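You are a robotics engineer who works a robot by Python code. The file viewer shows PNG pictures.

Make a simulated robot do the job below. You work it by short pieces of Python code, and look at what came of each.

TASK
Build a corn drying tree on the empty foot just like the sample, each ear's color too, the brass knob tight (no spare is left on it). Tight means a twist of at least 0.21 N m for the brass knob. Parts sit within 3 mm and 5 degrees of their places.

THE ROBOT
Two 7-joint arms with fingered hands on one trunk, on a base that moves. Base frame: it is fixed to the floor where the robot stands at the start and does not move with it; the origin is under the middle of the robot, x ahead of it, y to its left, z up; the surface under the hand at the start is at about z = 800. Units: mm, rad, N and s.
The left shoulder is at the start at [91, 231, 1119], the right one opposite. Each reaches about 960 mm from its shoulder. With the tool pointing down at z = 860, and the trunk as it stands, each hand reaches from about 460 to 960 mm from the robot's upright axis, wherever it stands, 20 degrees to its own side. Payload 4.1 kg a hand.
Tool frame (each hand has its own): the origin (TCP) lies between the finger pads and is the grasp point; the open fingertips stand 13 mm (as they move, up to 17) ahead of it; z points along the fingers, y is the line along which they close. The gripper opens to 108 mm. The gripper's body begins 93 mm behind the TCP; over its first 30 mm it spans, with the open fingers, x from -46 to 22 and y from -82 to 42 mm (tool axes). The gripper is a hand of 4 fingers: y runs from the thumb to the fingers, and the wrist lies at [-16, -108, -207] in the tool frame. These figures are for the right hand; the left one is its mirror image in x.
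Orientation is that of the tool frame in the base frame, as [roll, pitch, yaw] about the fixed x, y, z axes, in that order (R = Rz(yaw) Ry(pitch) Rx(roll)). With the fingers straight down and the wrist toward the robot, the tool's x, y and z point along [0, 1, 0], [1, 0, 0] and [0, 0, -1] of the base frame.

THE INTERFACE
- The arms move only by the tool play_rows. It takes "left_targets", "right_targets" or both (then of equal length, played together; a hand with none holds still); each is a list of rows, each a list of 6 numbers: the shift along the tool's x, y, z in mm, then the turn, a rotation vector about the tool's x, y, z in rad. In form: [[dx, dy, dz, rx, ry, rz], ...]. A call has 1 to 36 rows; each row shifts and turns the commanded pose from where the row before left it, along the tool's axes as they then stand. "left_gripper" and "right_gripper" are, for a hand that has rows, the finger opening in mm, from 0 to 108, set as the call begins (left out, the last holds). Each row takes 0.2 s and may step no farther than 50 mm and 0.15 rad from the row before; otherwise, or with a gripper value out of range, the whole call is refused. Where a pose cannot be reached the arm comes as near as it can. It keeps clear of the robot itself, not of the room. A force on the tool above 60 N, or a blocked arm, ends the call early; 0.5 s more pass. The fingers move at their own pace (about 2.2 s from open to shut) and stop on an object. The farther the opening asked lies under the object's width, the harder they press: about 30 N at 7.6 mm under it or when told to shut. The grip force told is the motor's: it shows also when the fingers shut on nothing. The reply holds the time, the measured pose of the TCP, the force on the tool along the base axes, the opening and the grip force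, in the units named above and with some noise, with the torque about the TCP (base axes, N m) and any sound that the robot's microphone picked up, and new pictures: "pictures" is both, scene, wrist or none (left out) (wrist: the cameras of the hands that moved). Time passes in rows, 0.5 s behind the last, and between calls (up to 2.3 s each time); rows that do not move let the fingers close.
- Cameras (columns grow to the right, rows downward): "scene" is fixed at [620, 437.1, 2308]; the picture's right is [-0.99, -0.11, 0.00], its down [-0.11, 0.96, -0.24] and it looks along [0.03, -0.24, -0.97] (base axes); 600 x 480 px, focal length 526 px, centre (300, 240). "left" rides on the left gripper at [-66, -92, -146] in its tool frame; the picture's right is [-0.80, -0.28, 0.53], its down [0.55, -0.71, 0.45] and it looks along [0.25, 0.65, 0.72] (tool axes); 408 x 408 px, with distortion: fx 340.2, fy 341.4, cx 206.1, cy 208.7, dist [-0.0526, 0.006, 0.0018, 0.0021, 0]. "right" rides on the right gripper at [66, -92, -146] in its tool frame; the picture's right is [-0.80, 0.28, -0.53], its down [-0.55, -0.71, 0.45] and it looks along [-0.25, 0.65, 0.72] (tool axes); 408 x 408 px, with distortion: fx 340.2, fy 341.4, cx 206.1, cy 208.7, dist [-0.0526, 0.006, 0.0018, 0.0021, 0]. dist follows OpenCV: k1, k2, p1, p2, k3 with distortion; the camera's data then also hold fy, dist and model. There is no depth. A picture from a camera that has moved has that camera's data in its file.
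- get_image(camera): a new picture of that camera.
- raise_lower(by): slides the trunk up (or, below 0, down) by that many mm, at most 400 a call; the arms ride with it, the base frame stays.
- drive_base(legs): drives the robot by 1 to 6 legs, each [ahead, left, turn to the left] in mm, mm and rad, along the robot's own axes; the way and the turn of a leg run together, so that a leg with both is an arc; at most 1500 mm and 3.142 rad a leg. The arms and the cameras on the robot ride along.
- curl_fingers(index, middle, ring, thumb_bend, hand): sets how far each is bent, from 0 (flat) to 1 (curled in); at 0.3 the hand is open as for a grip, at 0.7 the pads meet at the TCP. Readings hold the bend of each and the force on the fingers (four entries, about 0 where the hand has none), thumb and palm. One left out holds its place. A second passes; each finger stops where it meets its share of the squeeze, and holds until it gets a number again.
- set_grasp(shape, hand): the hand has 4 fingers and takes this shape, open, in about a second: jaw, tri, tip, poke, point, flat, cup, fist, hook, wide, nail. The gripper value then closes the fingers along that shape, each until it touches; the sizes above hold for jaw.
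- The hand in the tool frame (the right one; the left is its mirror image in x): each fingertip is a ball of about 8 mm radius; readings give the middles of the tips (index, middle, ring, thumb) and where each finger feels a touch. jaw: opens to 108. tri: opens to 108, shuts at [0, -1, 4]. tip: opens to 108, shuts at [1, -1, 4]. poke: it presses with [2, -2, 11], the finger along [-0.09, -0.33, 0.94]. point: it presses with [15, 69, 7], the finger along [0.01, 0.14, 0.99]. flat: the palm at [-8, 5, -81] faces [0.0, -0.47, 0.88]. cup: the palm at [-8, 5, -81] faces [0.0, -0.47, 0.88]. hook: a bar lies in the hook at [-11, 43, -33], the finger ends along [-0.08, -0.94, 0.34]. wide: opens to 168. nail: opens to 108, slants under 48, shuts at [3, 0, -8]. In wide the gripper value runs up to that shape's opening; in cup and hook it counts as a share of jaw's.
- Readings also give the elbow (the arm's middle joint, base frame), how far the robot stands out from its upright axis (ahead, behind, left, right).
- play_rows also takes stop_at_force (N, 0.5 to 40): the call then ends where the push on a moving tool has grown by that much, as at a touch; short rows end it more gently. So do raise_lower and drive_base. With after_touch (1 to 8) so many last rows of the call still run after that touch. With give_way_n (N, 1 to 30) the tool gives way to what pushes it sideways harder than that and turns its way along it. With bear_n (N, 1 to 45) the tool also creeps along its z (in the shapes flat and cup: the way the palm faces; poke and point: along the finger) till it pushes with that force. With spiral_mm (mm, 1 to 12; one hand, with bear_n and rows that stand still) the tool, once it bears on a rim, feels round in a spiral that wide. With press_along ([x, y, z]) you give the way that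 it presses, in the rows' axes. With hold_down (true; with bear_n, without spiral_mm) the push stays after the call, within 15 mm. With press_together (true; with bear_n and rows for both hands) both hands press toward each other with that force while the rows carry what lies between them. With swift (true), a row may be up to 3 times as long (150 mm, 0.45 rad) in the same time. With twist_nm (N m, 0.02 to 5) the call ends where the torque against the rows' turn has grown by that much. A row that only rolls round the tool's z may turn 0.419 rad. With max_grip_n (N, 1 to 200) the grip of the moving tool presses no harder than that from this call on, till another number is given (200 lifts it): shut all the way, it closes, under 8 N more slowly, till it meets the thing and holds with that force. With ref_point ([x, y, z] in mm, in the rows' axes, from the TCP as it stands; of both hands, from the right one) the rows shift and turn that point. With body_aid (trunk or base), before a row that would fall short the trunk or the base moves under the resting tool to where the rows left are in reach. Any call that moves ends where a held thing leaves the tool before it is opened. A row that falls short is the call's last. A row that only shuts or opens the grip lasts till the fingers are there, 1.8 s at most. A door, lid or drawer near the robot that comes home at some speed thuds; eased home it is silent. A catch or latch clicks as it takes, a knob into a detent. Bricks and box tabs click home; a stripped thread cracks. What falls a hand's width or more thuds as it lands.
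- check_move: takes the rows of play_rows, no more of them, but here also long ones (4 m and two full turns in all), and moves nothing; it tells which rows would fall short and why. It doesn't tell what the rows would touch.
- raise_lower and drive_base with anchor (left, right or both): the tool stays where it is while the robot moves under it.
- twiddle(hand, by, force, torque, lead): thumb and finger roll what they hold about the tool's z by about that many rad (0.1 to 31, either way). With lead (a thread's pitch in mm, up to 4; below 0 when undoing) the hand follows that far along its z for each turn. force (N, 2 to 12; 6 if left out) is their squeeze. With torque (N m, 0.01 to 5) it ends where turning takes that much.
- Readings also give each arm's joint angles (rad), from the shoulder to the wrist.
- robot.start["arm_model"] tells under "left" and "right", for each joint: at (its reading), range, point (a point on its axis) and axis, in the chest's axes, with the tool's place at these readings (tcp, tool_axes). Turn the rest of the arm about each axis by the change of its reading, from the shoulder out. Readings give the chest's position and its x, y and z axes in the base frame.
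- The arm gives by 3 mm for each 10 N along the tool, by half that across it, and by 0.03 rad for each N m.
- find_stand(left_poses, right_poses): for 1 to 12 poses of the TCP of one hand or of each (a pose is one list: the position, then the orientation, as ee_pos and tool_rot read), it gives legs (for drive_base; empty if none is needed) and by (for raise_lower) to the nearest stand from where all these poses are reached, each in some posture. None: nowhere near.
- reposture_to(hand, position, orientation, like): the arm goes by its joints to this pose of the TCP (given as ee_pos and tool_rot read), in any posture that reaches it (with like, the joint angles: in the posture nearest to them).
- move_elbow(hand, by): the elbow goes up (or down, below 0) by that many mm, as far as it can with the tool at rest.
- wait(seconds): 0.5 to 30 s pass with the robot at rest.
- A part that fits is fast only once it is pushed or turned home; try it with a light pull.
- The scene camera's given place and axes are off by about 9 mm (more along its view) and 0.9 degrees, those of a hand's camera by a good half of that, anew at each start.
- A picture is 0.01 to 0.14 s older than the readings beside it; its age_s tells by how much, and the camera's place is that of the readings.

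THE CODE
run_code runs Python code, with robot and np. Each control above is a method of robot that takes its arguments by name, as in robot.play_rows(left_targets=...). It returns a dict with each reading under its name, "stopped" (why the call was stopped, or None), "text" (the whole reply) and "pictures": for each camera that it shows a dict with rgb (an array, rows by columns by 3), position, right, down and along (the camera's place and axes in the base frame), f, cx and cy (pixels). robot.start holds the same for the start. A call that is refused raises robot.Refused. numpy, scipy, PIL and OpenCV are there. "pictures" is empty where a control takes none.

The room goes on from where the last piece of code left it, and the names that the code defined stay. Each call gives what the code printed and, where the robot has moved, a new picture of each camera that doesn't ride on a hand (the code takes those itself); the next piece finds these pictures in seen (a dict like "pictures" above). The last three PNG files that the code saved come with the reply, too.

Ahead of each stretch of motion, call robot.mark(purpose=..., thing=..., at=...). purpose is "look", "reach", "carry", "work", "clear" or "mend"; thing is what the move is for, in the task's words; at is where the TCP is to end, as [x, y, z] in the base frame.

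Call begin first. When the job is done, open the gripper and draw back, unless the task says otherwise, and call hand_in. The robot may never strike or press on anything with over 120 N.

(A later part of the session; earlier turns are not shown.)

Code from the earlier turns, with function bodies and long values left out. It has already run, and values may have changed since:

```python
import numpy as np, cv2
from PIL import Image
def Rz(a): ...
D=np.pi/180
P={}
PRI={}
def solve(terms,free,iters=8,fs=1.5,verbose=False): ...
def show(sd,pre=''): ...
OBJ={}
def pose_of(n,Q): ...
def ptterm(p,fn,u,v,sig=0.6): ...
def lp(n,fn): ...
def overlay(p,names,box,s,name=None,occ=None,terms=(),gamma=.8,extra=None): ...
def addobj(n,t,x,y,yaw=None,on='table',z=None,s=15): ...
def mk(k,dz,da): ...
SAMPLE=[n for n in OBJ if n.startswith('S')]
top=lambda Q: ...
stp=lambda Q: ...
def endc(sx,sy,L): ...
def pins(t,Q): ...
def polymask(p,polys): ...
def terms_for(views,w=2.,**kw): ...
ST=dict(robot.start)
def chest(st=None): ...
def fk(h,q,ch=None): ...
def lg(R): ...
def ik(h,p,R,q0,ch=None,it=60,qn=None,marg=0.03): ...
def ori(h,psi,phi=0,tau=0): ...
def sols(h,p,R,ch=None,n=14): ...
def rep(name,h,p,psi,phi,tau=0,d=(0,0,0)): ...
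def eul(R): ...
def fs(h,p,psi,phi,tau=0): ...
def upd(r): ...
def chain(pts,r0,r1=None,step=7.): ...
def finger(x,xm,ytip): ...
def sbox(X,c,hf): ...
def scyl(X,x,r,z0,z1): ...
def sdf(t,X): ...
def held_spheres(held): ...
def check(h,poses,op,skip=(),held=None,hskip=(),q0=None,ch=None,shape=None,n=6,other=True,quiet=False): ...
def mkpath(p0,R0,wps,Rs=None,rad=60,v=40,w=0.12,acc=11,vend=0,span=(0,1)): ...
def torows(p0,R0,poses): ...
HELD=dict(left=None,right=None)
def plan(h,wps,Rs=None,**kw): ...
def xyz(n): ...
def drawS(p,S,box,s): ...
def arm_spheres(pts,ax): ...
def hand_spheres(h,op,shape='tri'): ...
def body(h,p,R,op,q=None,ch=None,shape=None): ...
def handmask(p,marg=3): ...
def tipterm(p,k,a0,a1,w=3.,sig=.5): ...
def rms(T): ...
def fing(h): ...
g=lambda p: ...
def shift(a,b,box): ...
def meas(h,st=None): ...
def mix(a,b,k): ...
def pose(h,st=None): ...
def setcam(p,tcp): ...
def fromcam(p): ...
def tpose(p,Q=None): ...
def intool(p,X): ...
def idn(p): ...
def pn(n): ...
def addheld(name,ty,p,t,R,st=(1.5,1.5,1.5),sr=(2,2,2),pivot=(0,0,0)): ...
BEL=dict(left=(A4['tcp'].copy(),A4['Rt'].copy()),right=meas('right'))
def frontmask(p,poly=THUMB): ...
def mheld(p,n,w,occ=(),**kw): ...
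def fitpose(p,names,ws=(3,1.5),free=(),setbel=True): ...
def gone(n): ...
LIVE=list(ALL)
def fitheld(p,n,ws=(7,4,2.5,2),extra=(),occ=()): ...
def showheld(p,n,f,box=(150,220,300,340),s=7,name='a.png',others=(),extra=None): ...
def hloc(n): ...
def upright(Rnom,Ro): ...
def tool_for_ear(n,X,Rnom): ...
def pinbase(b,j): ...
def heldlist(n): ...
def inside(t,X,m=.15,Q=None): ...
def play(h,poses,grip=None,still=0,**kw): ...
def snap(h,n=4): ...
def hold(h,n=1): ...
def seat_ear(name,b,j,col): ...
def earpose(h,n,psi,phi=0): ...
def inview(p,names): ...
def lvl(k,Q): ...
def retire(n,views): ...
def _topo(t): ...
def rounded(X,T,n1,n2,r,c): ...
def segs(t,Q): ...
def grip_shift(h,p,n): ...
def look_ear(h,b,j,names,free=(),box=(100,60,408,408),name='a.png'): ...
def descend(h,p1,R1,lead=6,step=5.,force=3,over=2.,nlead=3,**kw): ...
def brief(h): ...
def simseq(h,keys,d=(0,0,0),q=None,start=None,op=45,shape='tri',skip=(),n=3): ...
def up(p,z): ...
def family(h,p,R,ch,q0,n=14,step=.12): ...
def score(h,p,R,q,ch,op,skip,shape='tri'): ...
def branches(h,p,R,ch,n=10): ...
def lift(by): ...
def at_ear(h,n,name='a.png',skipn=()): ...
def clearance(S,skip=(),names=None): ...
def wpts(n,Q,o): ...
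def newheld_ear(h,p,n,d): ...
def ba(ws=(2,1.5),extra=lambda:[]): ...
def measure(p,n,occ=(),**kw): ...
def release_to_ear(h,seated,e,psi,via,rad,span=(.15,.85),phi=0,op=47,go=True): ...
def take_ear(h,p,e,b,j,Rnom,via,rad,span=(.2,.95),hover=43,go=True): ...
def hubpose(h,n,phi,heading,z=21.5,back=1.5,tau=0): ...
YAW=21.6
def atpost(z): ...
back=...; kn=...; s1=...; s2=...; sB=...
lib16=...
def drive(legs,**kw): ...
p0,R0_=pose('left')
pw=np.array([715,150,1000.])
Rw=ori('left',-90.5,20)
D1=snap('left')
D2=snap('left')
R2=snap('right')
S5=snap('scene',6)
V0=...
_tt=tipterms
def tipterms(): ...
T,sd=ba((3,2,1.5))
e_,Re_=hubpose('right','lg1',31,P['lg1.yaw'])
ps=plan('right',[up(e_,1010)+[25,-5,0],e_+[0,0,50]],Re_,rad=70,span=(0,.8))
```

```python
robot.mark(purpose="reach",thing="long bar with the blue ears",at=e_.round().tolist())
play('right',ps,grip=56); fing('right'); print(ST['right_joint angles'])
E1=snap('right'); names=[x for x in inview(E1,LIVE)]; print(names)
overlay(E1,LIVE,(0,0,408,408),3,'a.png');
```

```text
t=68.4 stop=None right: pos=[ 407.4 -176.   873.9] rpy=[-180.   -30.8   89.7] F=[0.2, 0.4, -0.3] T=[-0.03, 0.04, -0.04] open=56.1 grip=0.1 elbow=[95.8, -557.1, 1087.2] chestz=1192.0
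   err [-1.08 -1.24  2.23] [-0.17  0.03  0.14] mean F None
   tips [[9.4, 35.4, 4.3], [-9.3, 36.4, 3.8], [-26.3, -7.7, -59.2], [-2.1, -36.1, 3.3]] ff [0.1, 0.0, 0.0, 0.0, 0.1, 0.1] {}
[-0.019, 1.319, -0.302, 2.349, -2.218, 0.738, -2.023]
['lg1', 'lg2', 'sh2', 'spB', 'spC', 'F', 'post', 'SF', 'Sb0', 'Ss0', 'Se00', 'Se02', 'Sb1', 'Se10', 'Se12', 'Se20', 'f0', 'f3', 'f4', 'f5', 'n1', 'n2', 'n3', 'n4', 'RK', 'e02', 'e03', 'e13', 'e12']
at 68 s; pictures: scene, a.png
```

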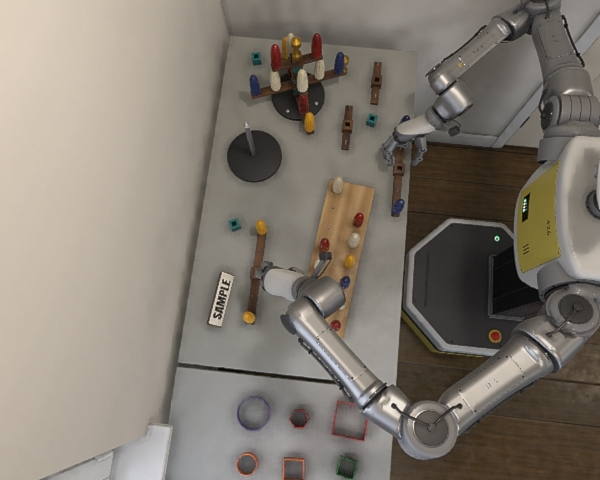

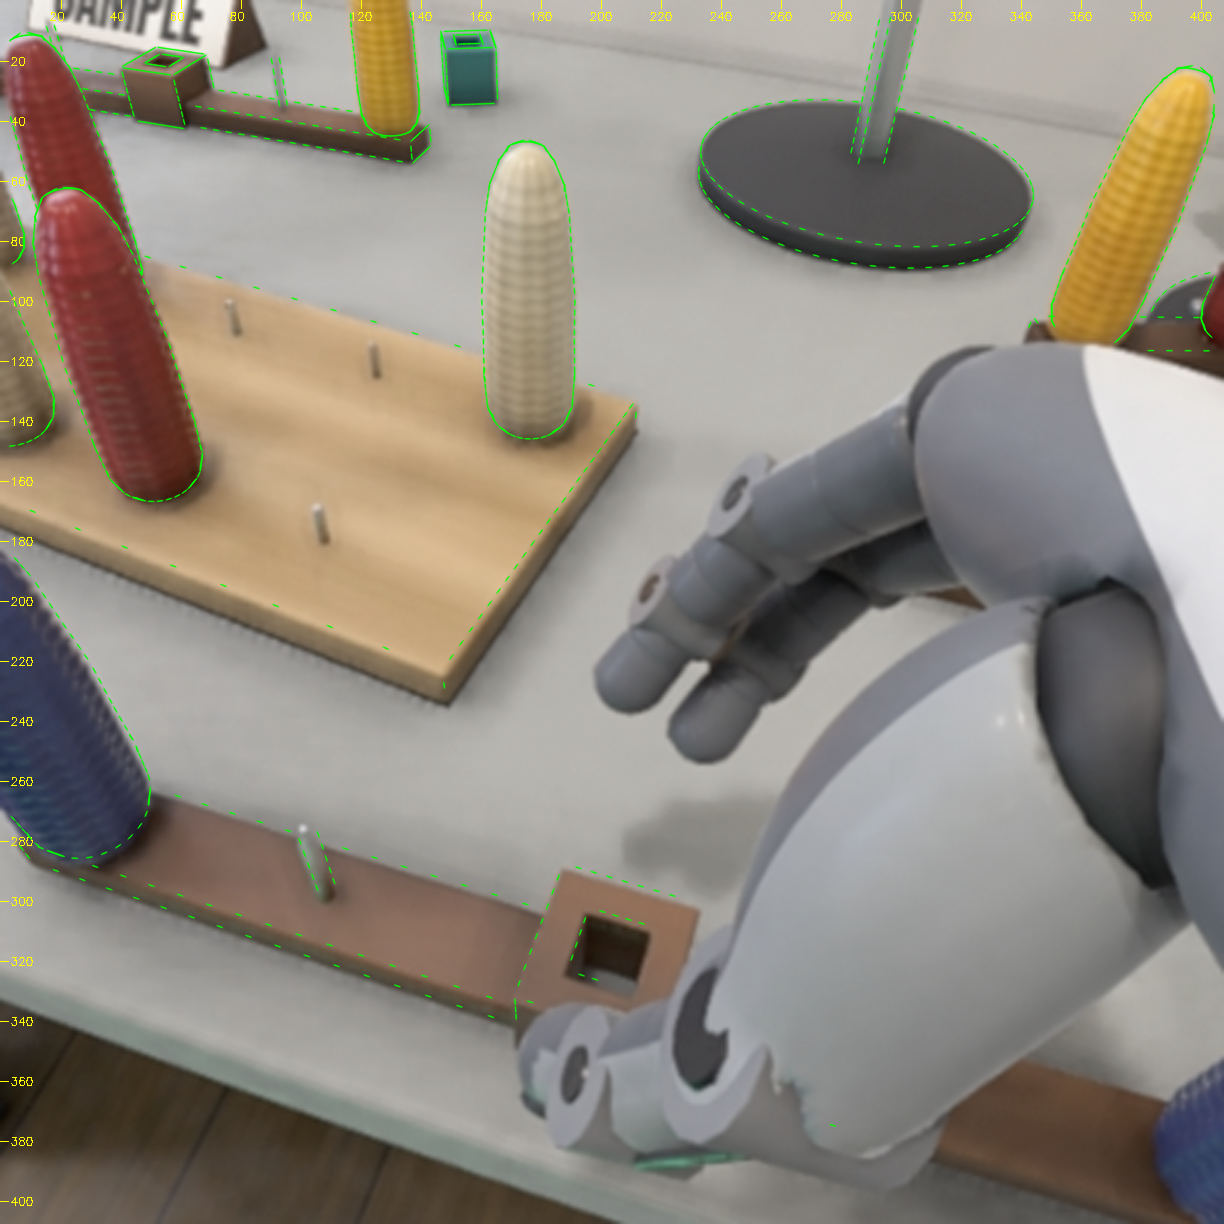

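```python
V0+=[(E1,['lg1','lg2','spC','F','post','Se02','f0','n1','f3','RK'])]
for k in idn(E1): PRI[k]=(0,1. if '.t' in k else .25)
_tt2=tipterms
def tipterms(): return _tt2()+[tipterm(E1,0,60,210),tipterm(E1,1,50,200)]
T,sd=ba((3,2,1.5))
for pre in('left.','right','tab',E1['id'],'F','post','foot','bar','lg1.','lg2.'): show(sd,pre)
BEL['right']=tpose(E1); BEL['left']=tpose(D2)
e_,Re_=hubpose('right','lg1',31,P['lg1.yaw'])
ps=plan('right',[e_+[0,0,28],e_],Re_,v=20,acc=7,rad=15); check('right',ps,56)
play('right',ps)
E2=snap('right'); T,sd=fitpose(E2,['lg1','RK','f0','n1','F'],free=()); show(sd)
print('hub base in tool',intool(E2,xyz('lg1')),'planned',Re_.T@(xyz('lg1')-e_), 'world err',tpose(E2)[0]-e_,lg(tpose(E2)[1]@Re_.T)/D)
overlay(E2,LIVE,(0,0,408,408),3,'a.png',terms=T);
```

```text
3 0.6347749309851297
2 0.44547752296824206
1.5 0.3972114501355006
left: tx=1.71(0.47) ty=1.07(0.46) tz=-5.11(0.60) rx=-0.22(0.07) ry=-0.01(0.07) rz=0.21(0.07)
right: tx=-2.67(0.75) ty=-2.36(0.74) tz=2.18(0.74) rx=-0.08(0.12) ry=0.23(0.12) rz=-0.12(0.13)
righttip0: x=0.43(0.34) y=0.51(0.48) z=0.46(0.53)
righttip1: x=0.78(0.38) y=-0.44(0.47) z=0.44(0.52)
righttip2: x=0.97(0.43) y=0.17(0.50) z=0.51(0.52)
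tab: z=800.54(0.44)
i22: tx=0.00(0.59) ty=0.37(0.58) tz=0.73(0.60) rx=-0.09(0.12) ry=-0.07(0.13) rz=-0.02(0.13)
F: x=852.26(0.48) y=-178.90(0.30) yaw=22.48(0.89) z=-0.12(0.09)
post: w=7.05(0.11) h=217.31(0.40) sr=2.70(0.20) sh=17.81(0.65)
foot: r=84.17(0.10) t=10.34(0.23)
bar: hw=16.06(0.05) hh=28.04(0.09) ho=7.23(0.09) aw=11.87(0.05) at=11.77(0.09) Ll=145.52(0.11) Ls=73.70(0.09) p1=67.92(0.05) p2=129.77(0.06) pr=2.00(1.00) ph=30.00(1.00) ps=57.92(0.05)
lg1: x=407.71(0.42) y=-172.63(0.32) yaw=89.46(0.07)
lg2: x=800.30(0.50) y=187.29(0.29) yaw=89.32(0.09)
6 rows, ikerr 0.0, q_end [-0.1  1.2 -0.4  2.3 -2.3  0.7 -2.1], elbow [  84. -547. 1056.] | table:5@5fing, lg1:9@5fing, e13:20@5hand, wally:29@0arm, RK:59@5fing, sh2:100@5fing
t=69.9 stop=None right: pos=[ 406.6 -174.6  822.3] rpy=[-179.7  -31.1   89.2] F=[0.7, 0.4, -0.3] T=[-0.01, 0.01, -0.01] open=56.1 grip=0.1 elbow=[83.0, -546.4, 1055.0] chestz=1192.0
   err [-1.09 -0.47  0.26] [ 0.06  0.27 -0.14] mean F None
i23: tx=-0.29(0.12) ty=0.39(0.07) tz=-0.37(0.25) rx=0.08(0.05) ry=0.13(0.03) rz=-0.15(0.02)
hub base in tool [-9.6   0.64 18.54] planned [-9.79 -0.   19.2 ] world err [-0.57  0.14 -0.66] [ 0.12  0.18 -0.18]
at 70 s; pictures: scene, a.png
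```

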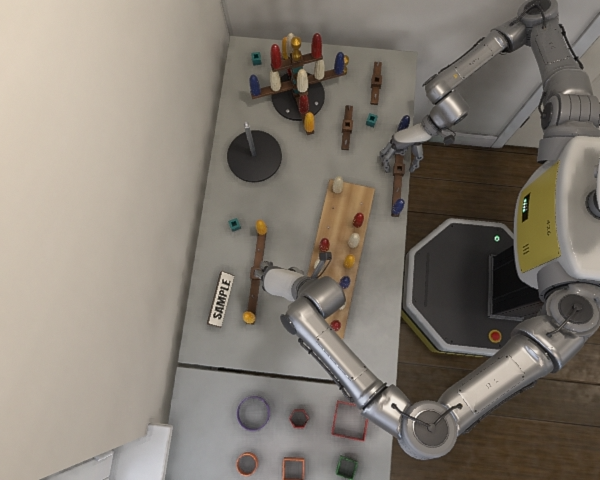

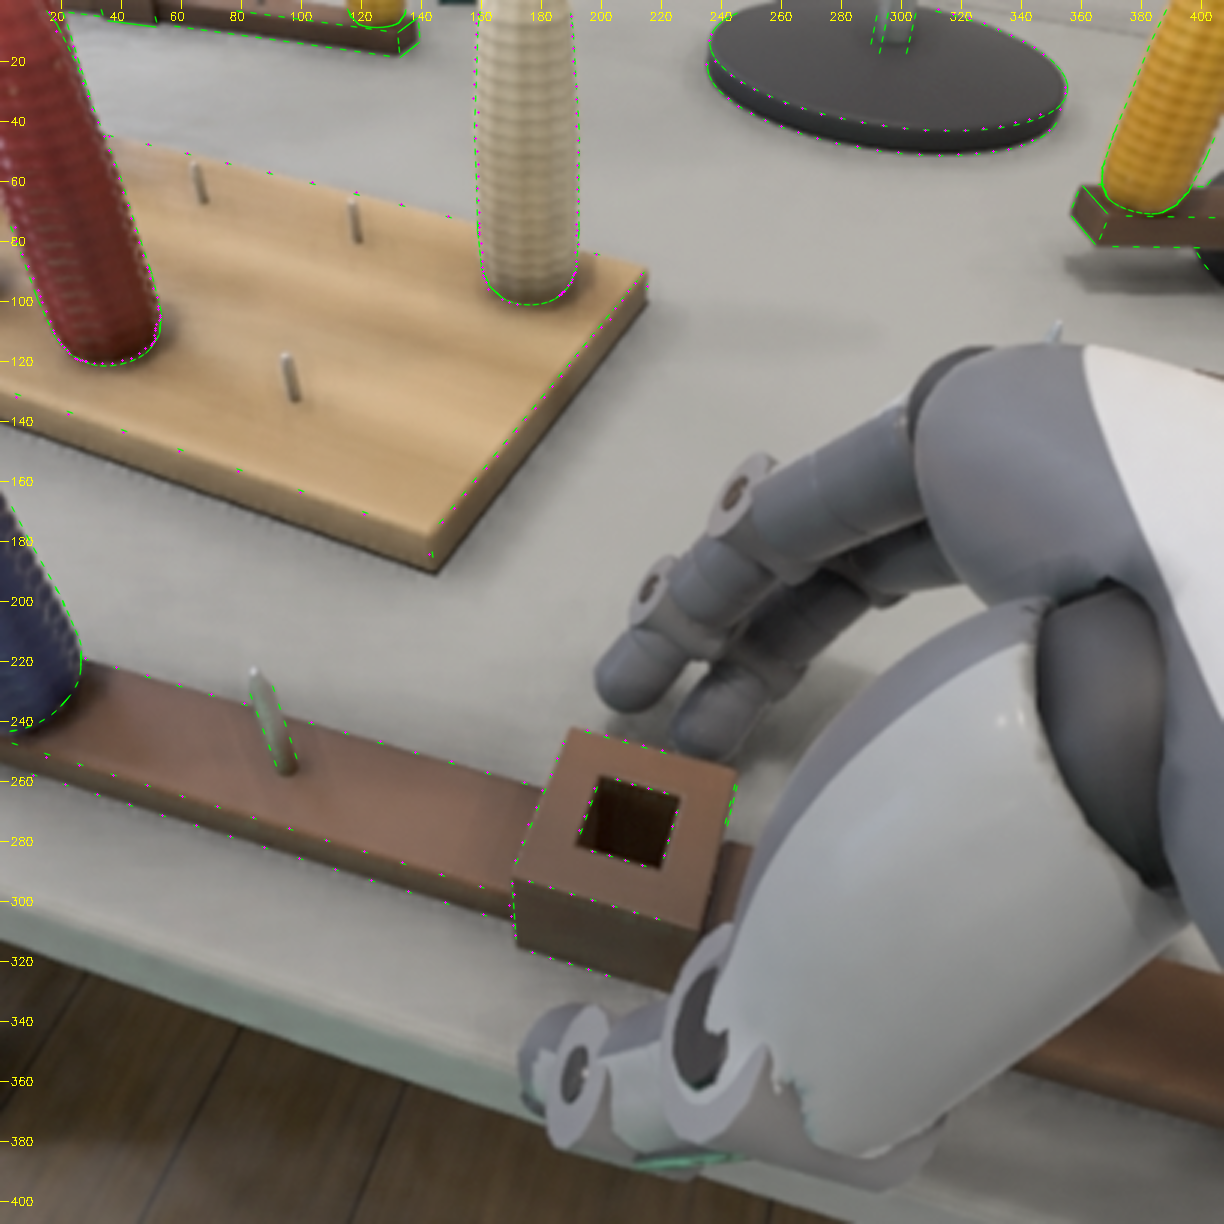

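```python
lib17=r'''
def newheld(h,p,n,ears=(),name=None):
    tt,Rt=tpose(p); t,R=pose_of(n,P); m=name or 'h'+h[0]; ty=OBJ[n]['t']
    addheld(m,ty,p,Rt.T@(t-tt),Rt.T@R,st=(2,2,1.),sr=(3,3,3),pivot=(0,0,18 if ty!='knob' else 64)); gone(n); OBJ[m]['ears']=[]
    for e,j in ears:
        col=OBJ[e]['col']; gone(e); seat_ear(e,m,j,col); LIVE.remove(e); OBJ[m]['ears'].append((e,j))
    return m
def heldlist(n):
    t,R=hloc(n); L=[(OBJ[n]['t'],t,R)]
    for e,j in OBJ[n].get('ears',[]): L.append(('ear',t+R@np.array([pins(OBJ[n]['t'],P)[j],0,P['bar.at']]),R))
    return L
TH2=np.array([(0,150),(100,183),(141,211),(157,240),(165,262),(174,280),(192,294),(210,292),(226,298),(236,312),(234,332),(222,343),(190,352),(130,364),(0,364)])
def fitpart(p,n,ws=(5,3,2,1.5),occ=(),poly=None,extra=()):
    OBJ[n]['p']=p; p['front']=frontmask(p,TH2 if poly is None else poly)
    for w in ws:
        f=mheld(p,n,w,list(occ)+[e for e,j in OBJ[n].get('ears',[])],thr=4); sd=solve([f]+list(extra),pn(n),iters=5,fs=max(1.5,w))
    return f,sd
def wrep(n):
    t,R=pose_of(n,P); return f'{t} yaw {np.arctan2(R[1,0],R[0,0])/D:.2f} tilt {R[:2,2]/D}'
'''
open('lib17.py','w').write(lib17); exec(lib17)
play('right',[],grip=0,still=7,max_grip_n=25); fing('right')
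E3=snap('right'); T,sd=fitpose(E3,['RK','f0','n1','F','Se02','Sb0'])
print('was',wrep('lg1'))
m=retire('lg1',V0)
hr=newheld('right',E3,'lg1',[('e12',2),('e13',3)])
f,sd=fitpart(E3,hr); show(sd); print(wrep(hr),rms([f]))
showheld(E3,hr,f,(0,180,408,408),3);
```

```text
t=73.2 stop=None right: pos=[ 406.5 -174.5  822.6] rpy=[-179.7  -31.1   89.2] F=[1.1, -0.9, 0.2] T=[0.0, 0.0, 0.0] open=25.6 grip=25.1 elbow=[83.0, -546.4, 1055.0] chestz=1192.0
   err [-0.62 -0.52  1.22] [-0.06  0.09  0.03] mean F [0.06, 0.02, -0.07]
   tips [[8.8, 19.8, 3.7], [-10.2, 20.6, 4.5], [-27.0, -4.7, -71.8], [-0.8, -22.0, 3.5]] ff [12.5, 10.8, 0.0, 0.1, 22.9, 0.0] {'right_touch': [[8.1, 15.5, 3.8], [-10.2, 15.9, 3.9], None, [-1.4, -16.4, 3.1]]}
was [ 407.71 -172.63  800.54] yaw 89.46 tilt [0. 0.]
hr: x=0.27(0.10) y=2.01(0.20) z=1.11(0.37) ax=-0.10(0.23) ay=0.15(0.35) az=-0.24(0.17)
[ 405.73 -172.39  801.66] yaw 89.22 tilt [-0.1   0.15] 0.23735914195291996
at 73 s; pictures: scene, a.png
```

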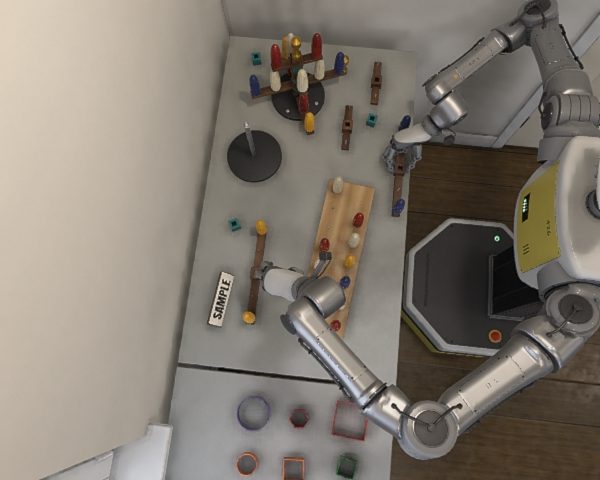

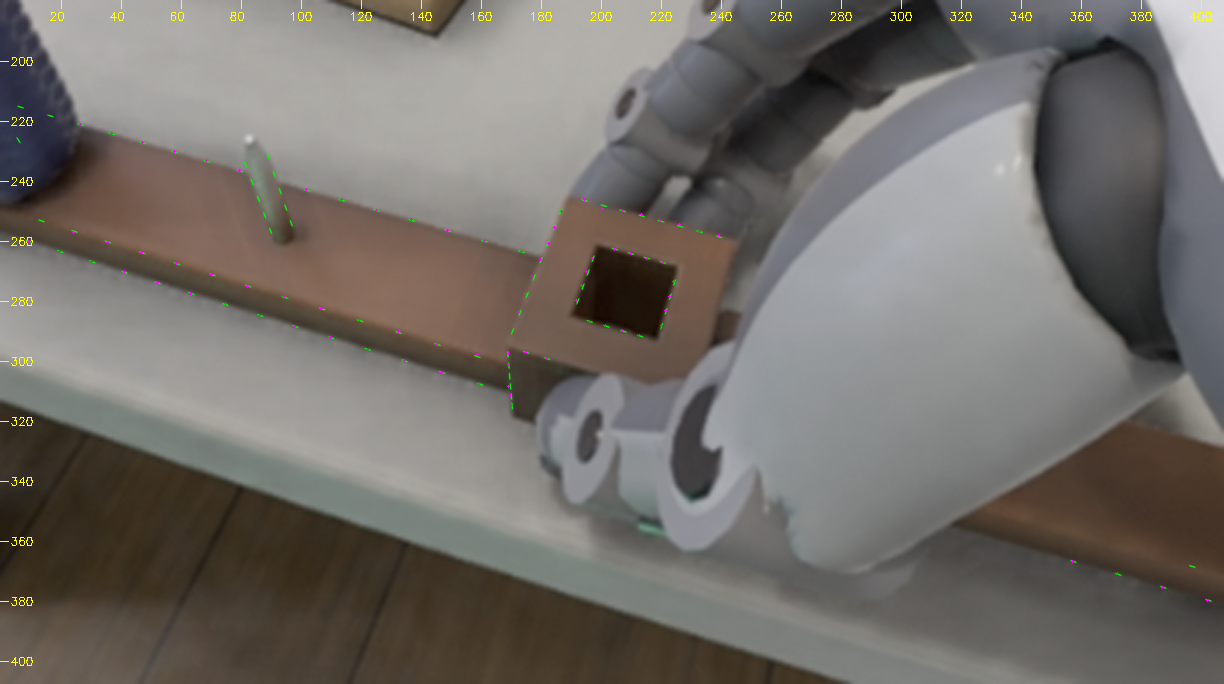

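```python
TH2=np.array([(0,150),(100,183),(141,211),(157,242),(165,268),(173,291),(184,296),(194,306),(208,302),(222,303),(232,313),(236,325),(232,340),(222,349),(190,365),(130,374),(0,364)])
# bias check on the picture before closing
LIVE.append('lg1'); newheld('right',E2,'lg1',name='tst'); f,sd=fitpart(E2,'tst',poly=TH2+[0,12]); show(sd)
f,sd=fitpart(E3,hr); show(sd); print(wrep(hr),rms([f]))
p0,R0_=pose('right'); pw=np.array([470,-200,1085.])
ps=plan('right',[up(p0,900),pw],R0_,rad=60,acc=6,v=32)
q,w,me=check('right',ps[1:],28,held=heldlist(hr))
robot.mark(purpose="carry",thing="long bar with the blue ears",at=pw.round().tolist())
play('right',ps); fing('right'); HELD['right']=heldlist(hr)
robot.mark(purpose="reach",thing="long bar with the yellow ears",at=[800,188,822])
drive([[85,0,0]])
E4=snap('right'); f,sd=fitpart(E4,hr); show(sd); print(wrep(hr),rms([f]))
T,sd=fitpose(E4,['F','post','Se02','Se20','f0','RK','spC','lg2','e03'],ws=(4,2,1.5)); show(sd)
D3=snap('left'); T2,sd=fitpose(D3,['spC','lg2','e03','F'],ws=(4,2,1.5)); show(sd)
Image.fromarray(np.hstack([overlay(D3,LIVE,(0,0,408,408),2,None),overlay(E4,LIVE+[hr],(0,0,408,408),2,None)])).save('a.png')
```

```text
tst: x=-0.18(0.10) y=0.54(0.22) z=1.12(0.39) ax=-0.41(0.24) ay=0.16(0.39) az=-0.05(0.22)
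hr: x=0.26(0.10) y=2.03(0.20) z=1.14(0.37) ax=-0.10(0.23) ay=0.16(0.36) az=-0.24(0.17)
[ 405.71 -172.4   801.68] yaw 89.22 tilt [-0.1   0.16] 0.23466061507599867
13 rows, ikerr 0.0, q_end [ 0.3  1.6 -0.1  2.2 -1.5  0.9 -2.2], elbow [ 135. -566. 1223.] | held/table:14@0, wally:17@6arm, table:18@0fing, held/RK:57@0, RK:68@0fing, held/spB:72@0
t=76.5 stop=None right: pos=[ 468.1 -200.6 1085.3] rpy=[-179.6  -31.1   89.2] F=[-0.1, 0.0, -2.5] T=[0.0, 0.0, -0.02] open=25.2 grip=25.1 elbow=[133.4, -566.8, 1217.7] chestz=1193.2
   err [-1.9 -0.6  0.3] [0.   0.18 0.13] mean F None
   tips [[9.9, 19.9, 4.3], [-10.2, 20.6, 4.5], [-27.0, -4.7, -71.8], [-0.8, -22.0, 3.5]] ff [12.6, 9.9, 0.0, 0.1, 22.6, 0.1] {'right_touch': [[9.7, 15.3, 3.6], [-10.0, 16.7, 4.1], None, [-2.1, -16.2, 3.5]]}
t=78.3 stop=None left: pos=[ 797.7  203.9 1001.9] rpy=[179.7  19.8  89.8] F=[0.3, -0.7, -0.3] T=[0.03, 0.01, -0.01] open=50.1 grip=0.1 elbow=[467.9, 533.4, 1254.5] chestz=1193.1
t=78.3 stop=None right: pos=[ 555.7 -199.6 1085.1] rpy=[179.9 -31.3  89.6] F=[0.0, -0.5, -0.5] T=[-0.01, -0.03, -0.03] open=25.2 grip=24.7 elbow=[223.3, -568.4, 1219.5] chestz=1193.1
[81.1, 49.1, 0.002] [782.0, 289.0, 559.0, 691.0] None
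hr: x=0.30(0.10) y=1.88(0.20) z=0.76(0.37) ax=0.13(0.27) ay=0.53(0.35) az=0.19(0.17)
[ 553.77 -198.62 1064.64] yaw 89.93 tilt [-0.17  0.33] 0.35658805828337037
i25: tx=0.97(0.23) ty=-0.15(0.16) tz=-0.85(0.35) rx=-0.13(0.04) ry=0.14(0.05) rz=-0.06(0.02)
i26: tx=1.29(0.21) ty=-2.04(0.32) tz=-0.91(0.34) rx=0.01(0.10) ry=0.17(0.06) rz=-0.08(0.04)
at 78 s; pictures: scene, a.png
```

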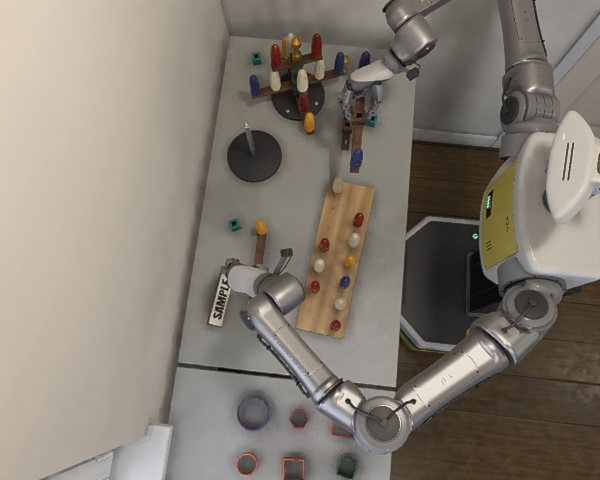

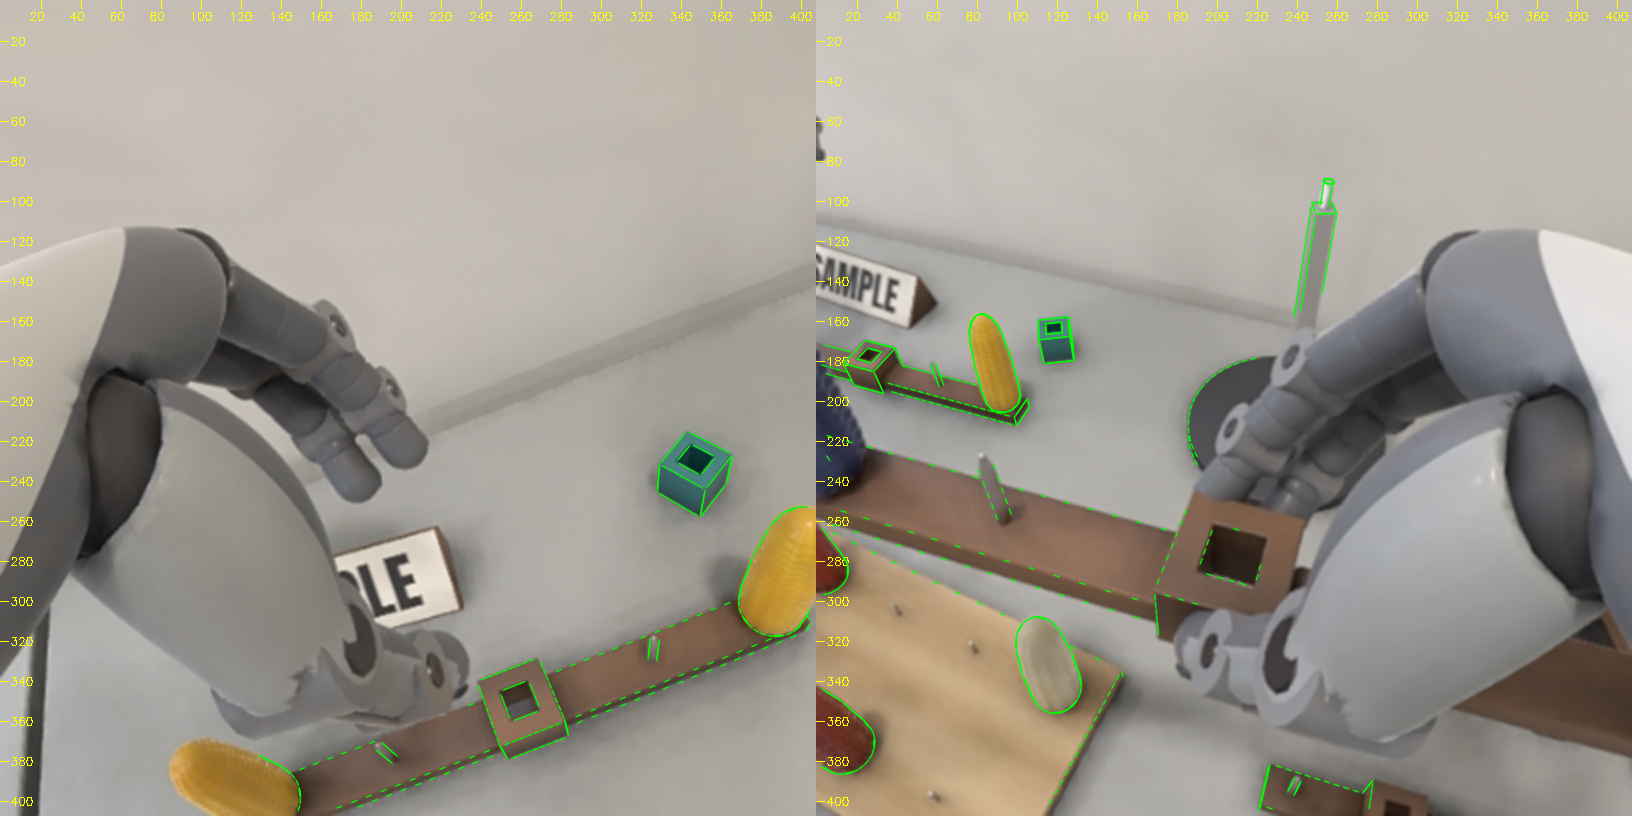

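```python
g_,Rg_=hubpose('left','lg2',31,P['lg2.yaw']-180)
ps=plan('left',[g_+[0,0,70],g_],Rg_,rad=40,span=(0,.6),acc=9); q,w,me=check('left',ps,56)
robot.mark(purpose="reach",thing="long bar with the yellow ears",at=g_.round().tolist())
play('left',ps,grip=56)
D4=snap('left'); T,sd=fitpose(D4,['lg2','spC','e03','F','post'],ws=(4,2,1.5)); show(sd)
print('world err',tpose(D4)[0]-g_,lg(tpose(D4)[1]@Rg_.T)/D)
overlay(D4,LIVE,(0,0,408,408),3,'a.png',terms=T);
```

```text
9 rows, ikerr 0.0, q_end [ 1.1  0.9 -1.4  1.3 -1.7  0.3 -2.3], elbow [ 470.  521. 1132.] | table:5@8fing, lg2:9@8fing, sign:17@8fing, e02:20@8hand, f5:88@8hand, RK:96@8fing
t=80.7 stop=None left: pos=[799.8 190.8 822. ] rpy=[180.   31.1  89.2] F=[-0.6, 0.0, -0.2] T=[0.0, 0.0, -0.04] open=55.1 grip=0.1 elbow=[469.2, 522.2, 1131.1] chestz=1191.6
   err [-0.52  2.01 -0.04] [-0.05 -0.03 -0.15] mean F None
i27: tx=0.46(0.13) ty=-1.05(0.09) tz=0.90(0.24) rx=-0.02(0.08) ry=0.00(0.07) rz=-0.17(0.04)
world err [ 0.38 -0.73  1.19] [-0.03 -0.03 -0.25]
at 81 s; pictures: scene, a.png
```

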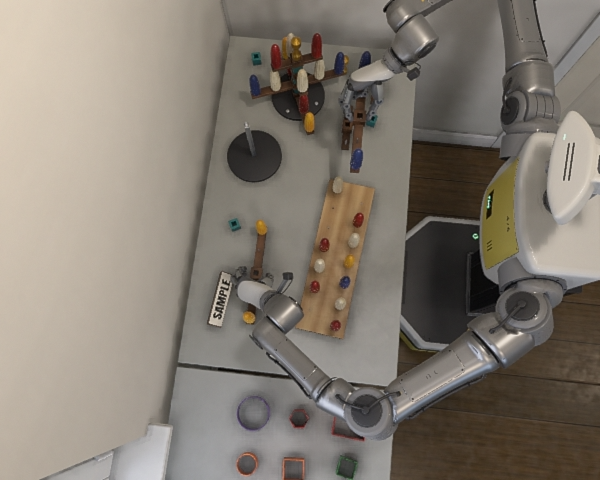

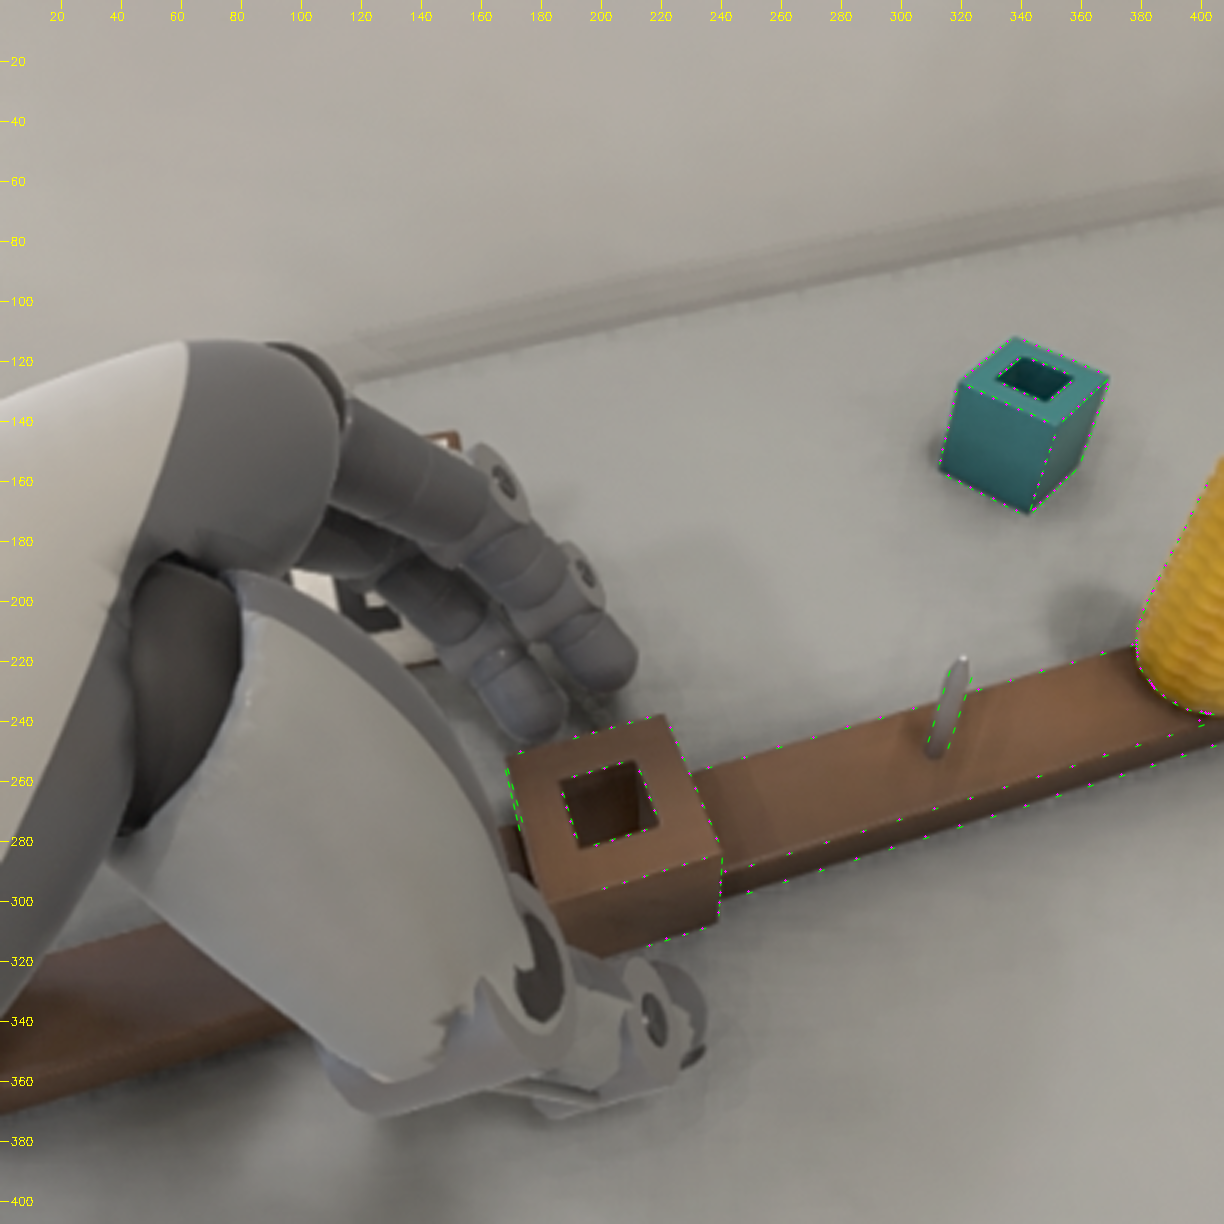

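```python
V0+=[(D4,['lg2','spC','e03']),(D3,['spC','lg2','e03']),(E4,['F','post','lg2','e03','spC','f0'])]
for p,names in V0:
    if p is E1: lgold=[n for n in names if n.startswith('lg1')][0]
E2['occ']=[lgold if x=='lg1' else x for x in E2['occ'] if x not in('e12','e13')]; V0+=[(E2,[lgold,'RK','f0','n1','F'])]
for p,_ in V0:
    if 'occ' in p: p['occ']=[x for x in p['occ'] if x not in('hl','hr','h','e12','e13')]
for k in idn(D3)+idn(E4): PRI[k]=(0,1.3 if '.t' in k else .25)
T,sd=ba((2,1.5))
for pre in('left.','right.','tab',D4['id'],E2['id'],'F','post','bar','bev','sp.','lg2.'): show(sd,pre)
BEL['left']=tpose(D4); BEL['right']=tpose(E4)
g_,Rg_=hubpose('left','lg2',31,P['lg2.yaw']-180); print(tpose(D4)[0]-g_)
play('left',[(g_,pose('left')[1])],grip=0,still=7,max_grip_n=25); fing('left')
D5=snap('left'); T,sd=fitpose(D5,['spC'],ws=(2,1.5)); show(sd)
print('was',wrep('lg2')); m=retire('lg2',V0)
for p,names in V0:
    if 'e03' in names: names.remove('e03')
    if 'occ' in p: p['occ']=[x for x in p['occ'] if x not in('e02','e03')]
hl=newheld('left',D5,'lg2',[('e02',2),('e03',3)])
f,sd=fitpart(D5,hl); show(sd); print(wrep(hl),rms([f]))
showheld(D5,hl,f,(0,180,408,408),3);
```

```text
2 0.4401816318598206
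1.5 0.39455899394300686
left: tx=1.95(0.44) ty=0.87(0.44) tz=-5.11(0.57) rx=-0.23(0.07) ry=-0.01(0.07) rz=0.20(0.07)
right: tx=-2.71(0.61) ty=-2.34(0.60) tz=2.43(0.64) rx=-0.12(0.10) ry=0.25(0.10) rz=-0.10(0.10)
tab: z=800.54(0.41)
i27: tx=0.24(0.33) ty=-0.68(0.33) tz=0.95(0.39) rx=-0.01(0.10) ry=0.02(0.10) rz=-0.13(0.08)
i23: tx=-0.27(0.46) ty=0.33(0.45) tz=-0.16(0.49) rx=0.06(0.10) ry=0.09(0.10) rz=-0.12(0.10)
F: x=852.35(0.46) y=-178.90(0.29) yaw=22.08(0.82) z=-0.11(0.09)
post: w=7.04(0.10) h=217.48(0.33) sr=2.62(0.16) sh=17.70(0.50)
bar: hw=16.07(0.04) hh=28.09(0.08) ho=7.25(0.07) aw=11.87(0.04) at=11.81(0.08) Ll=145.51(0.10) Ls=73.72(0.09) p1=67.96(0.05) p2=129.87(0.06) pr=2.00(1.00) ph=30.00(1.00) ps=57.95(0.05)
bev: bar=1.36(0.13) sp=0.82(0.21) hole=0.53(0.21) post=1.88(0.39) rack=1.54(0.38) foot=-0.49(0.33)
sp: hw=13.92(0.07) h=30.07(0.08)
lg2: x=800.18(0.49) y=187.37(0.28) yaw=89.36(0.06)
[ 0.26 -0.45  1.24]
t=82.8 stop=None left: pos=[800.  192.2 820.9] rpy=[179.9  30.9  89.2] F=[0.4, -0.9, 0.3] T=[-0.02, -0.05, -0.02] open=24.7 grip=24.7 elbow=[469.4, 519.8, 1130.9] chestz=1191.6
   err [-0.2   3.33 -1.14] [ 0.14 -0.12  0.11] mean F [0.3, 0.0, -0.19]
   tips [[-9.9, 20.3, 4.1], [9.4, 20.1, 3.9], [27.5, -6.9, -66.3], [1.6, -21.0, 3.6]] ff [11.2, 12.1, 0.1, 0.0, 23.2, 0.0] {'left_touch': [[-10.4, 14.6, 3.8], [10.4, 15.3, 4.0], None, [0.7, -16.9, 2.5]], 'right_touch': [[9.1, 16.3, 4.7], [-8.7, 15.9, 3.9], None, [-2.0, -15.0, 3.4]]}
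i28: tx=0.12(0.52) ty=0.70(0.41) tz=0.02(0.50) rx=0.00(0.16) ry=0.08(0.17) rz=0.09(0.15)
was [800.18 187.37 800.54] yaw 89.36 tilt [0. 0.]
hl: x=0.23(0.11) y=0.89(0.23) z=0.48(0.40) ax=0.06(0.23) ay=-0.11(0.38) az=0.41(0.20)
[799.28 187.65 801.02] yaw 89.77 tilt [ 0.05 -0.11] 0.309746599016086
at 83 s; pictures: scene, a.png
```

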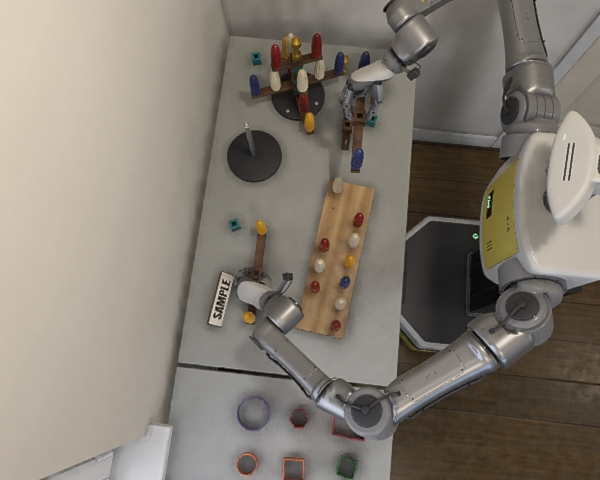

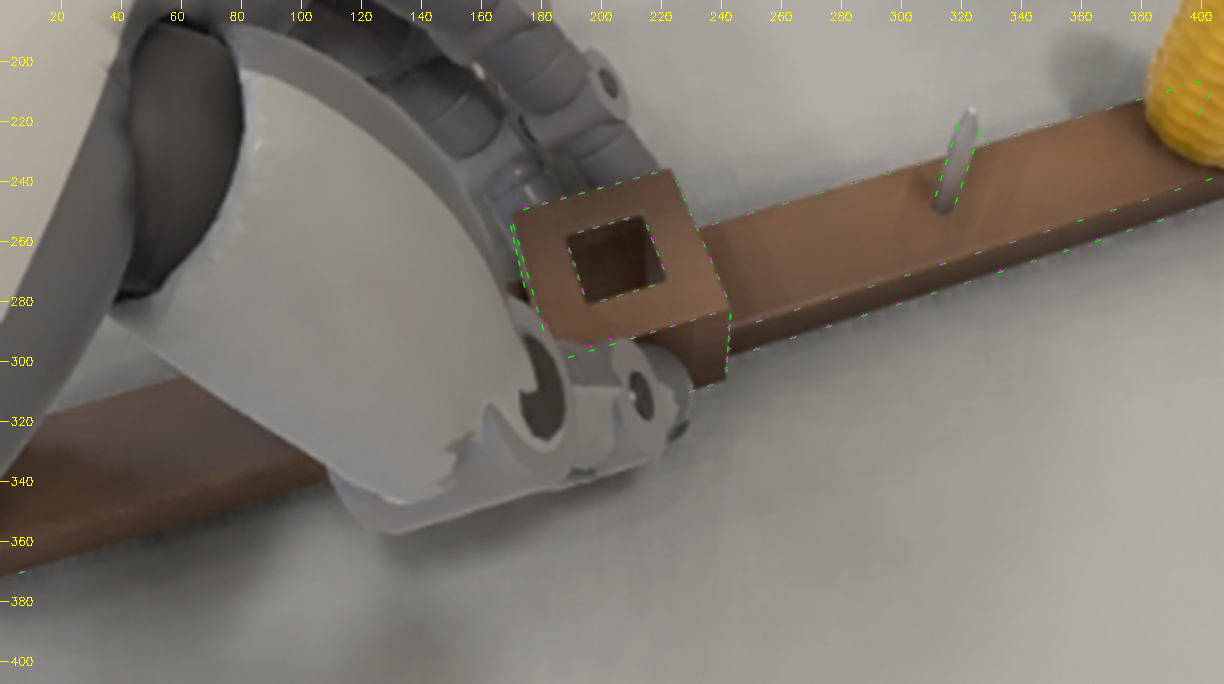

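```python
lib18=r'''
THP=dict(right=TH2,left=np.array([(0,150),(100,183),(141,211),(157,242),(165,268),(176,282),(186,292),(196,294),(208,290),(222,292),(231,302),(234,314),(231,329),(221,338),(190,350),(130,362),(0,356)]))
def fitpart(p,n,ws=(5,3,2,1.5),occ=(),poly=None,extra=()):
    OBJ[n]['p']=p; p['front']=frontmask(p,THP[p['cam']] if poly is None else poly)
    for w in ws:
        f=mheld(p,n,w,list(occ)+[e for e,j in OBJ[n].get('ears',[])],thr=4); sd=solve([f]+list(extra),pn(n),iters=5,fs=max(1.5,w))
    return f,sd
def tool_for(n,X,yaw):
    t,Ro=hloc(n); R=Rz(yaw*D)@Ro.T; return np.array(X,float)-R@t,R
def postxy(z): return np.array([P['F.x'],P['F.y'],z])
def shoulder(): return P['tab.z']+P['F.z']+P['post.h']
def hv(a): return np.array([np.cos(a*D),np.sin(a*D),0])
'''
open('lib18.py','w').write(lib18); exec(lib18)
f,sd=fitpart(D5,hl); print(wrep(hl))
YAW=21.7; HELD['left']=heldlist(hl)
p1,R1_=tool_for(hl,postxy(shoulder()+29)-45*hv(YAW-90),YAW+90); print(p1,np.array(eul(R1_))/D)
p0,_=pose('left')
ps=plan('left',[up(p0,980),np.array([805,20,1090.]),p1],R1_,rad=[70,70],span=(.25,.95),v=36,acc=7)
q,w,me=check('left',ps[1:],28,held=heldlist(hl),hskip=['table'],n=8)
p2,_=tool_for(hl,postxy(817),YAW+90)
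check('left',mkpath(*ps[-1],[up(p2,p1[2]),p2],rad=1),28,held=heldlist(hl),hskip=['post','F','table'],q0=q,n=8)
print(robot.check_move(left_targets=torows(*pose('left'),ps[::2]+[ps[-1],(up(p2,p1[2]),R1_),(p2,R1_)]))['text'])
```

```text
[799.29 187.65 801.05] yaw 89.75 tilt [-0.05 -0.09]
[ 835.76 -134.67 1067.79] [-179.95   31.12  111.19]
18 rows, ikerr 0.0, q_end [ 1.7  0.3 -1.4  1.1 -2.1  1.1 -1.3], elbow [ 556.  243. 1280.] | held/post:12@17, table:21@0fing, sign:34@0fing, post:44@17fing, held/spC:51@0, held/sign:55@0, otherarm:97@16arm, f5:98@0hand
11 rows, ikerr 0.1, q_end [ 1.5 -0.  -1.5  0.7 -2.3  0.8 -1.3], elbow [ 533.  156. 1136.] | F:4@10fing, post:6@4fing, table:21@10fing, held/Sb1:29@7, held/Se12:32@6, held/wallx:85@2, otherarm:91@10arm, held/Se10:92@6
every row is in reach
left fingertips at the last pose, as now bent (base frame): [[876.0, -178.0, 839.0], [870.0, -162.0, 829.0], [826.0, -125.0, 880.0], [833.0, -184.0, 834.0]]
at 83 s; pictures: scene
```

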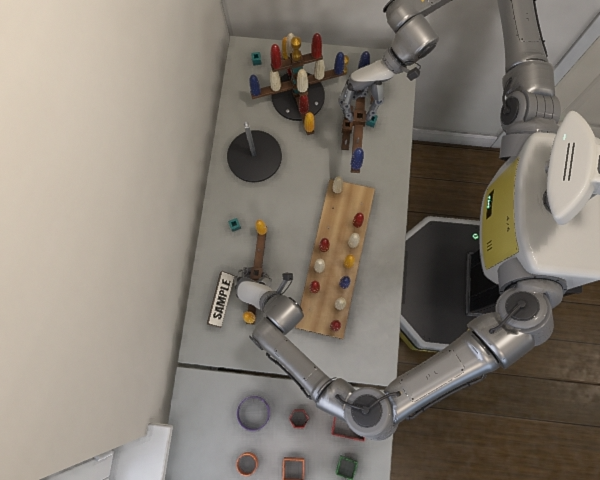

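```python
robot.mark(purpose="carry",thing="long bar with the yellow ears",at=p2.round().tolist())
play('left',ps); fing('left')
D6=snap('left',6); f,sd=fitpart(D6,hl); show(sd); D6['occ']=LIVE+[hl,'e02','e03']
BEL['right']=tpose(E4); E5=snap('right',8); E5['occ']=LIVE+[hl,hr,'e12','e13']
overlay(D6,LIVE+[hl],(60,100,408,408),3,'a.png');
overlay(E5,['post',hl,'e02','e03'],(130,0,330,170),6,'b.png');
```

```text
t=87.2 stop=None left: pos=[ 835.2 -132.7 1069.3] rpy=[179.7  31.2 111.1] F=[-0.8, 0.7, -1.7] T=[0.02, -0.03, 0.0] open=24.4 grip=24.7 elbow=[554.3, 243.0, 1275.8] chestz=1192.0
   err [-0.56  1.97  1.51] [ 0.05 -0.27  0.07] mean F None
   tips [[-9.9, 20.3, 4.1], [9.4, 20.1, 3.9], [26.7, -4.6, -71.2], [1.6, -21.0, 3.6]] ff [10.9, 11.6, 0.1, 0.0, 22.5, 0.1] {'left_touch': [[-10.4, 14.8, 3.8], [10.2, 15.0, 4.3], None, [0.6, -17.1, 3.2]], 'right_touch': [[10.1, 14.9, 3.5], [-9.3, 14.9, 4.3], None, [-1.2, -17.2, 4.0]]}
hl: x=0.00(0.11) y=0.83(0.22) z=-0.03(0.39) ax=0.09(0.23) ay=0.22(0.37) az=-0.02(0.18)
at 87 s; pictures: scene, a.png, b.png
```

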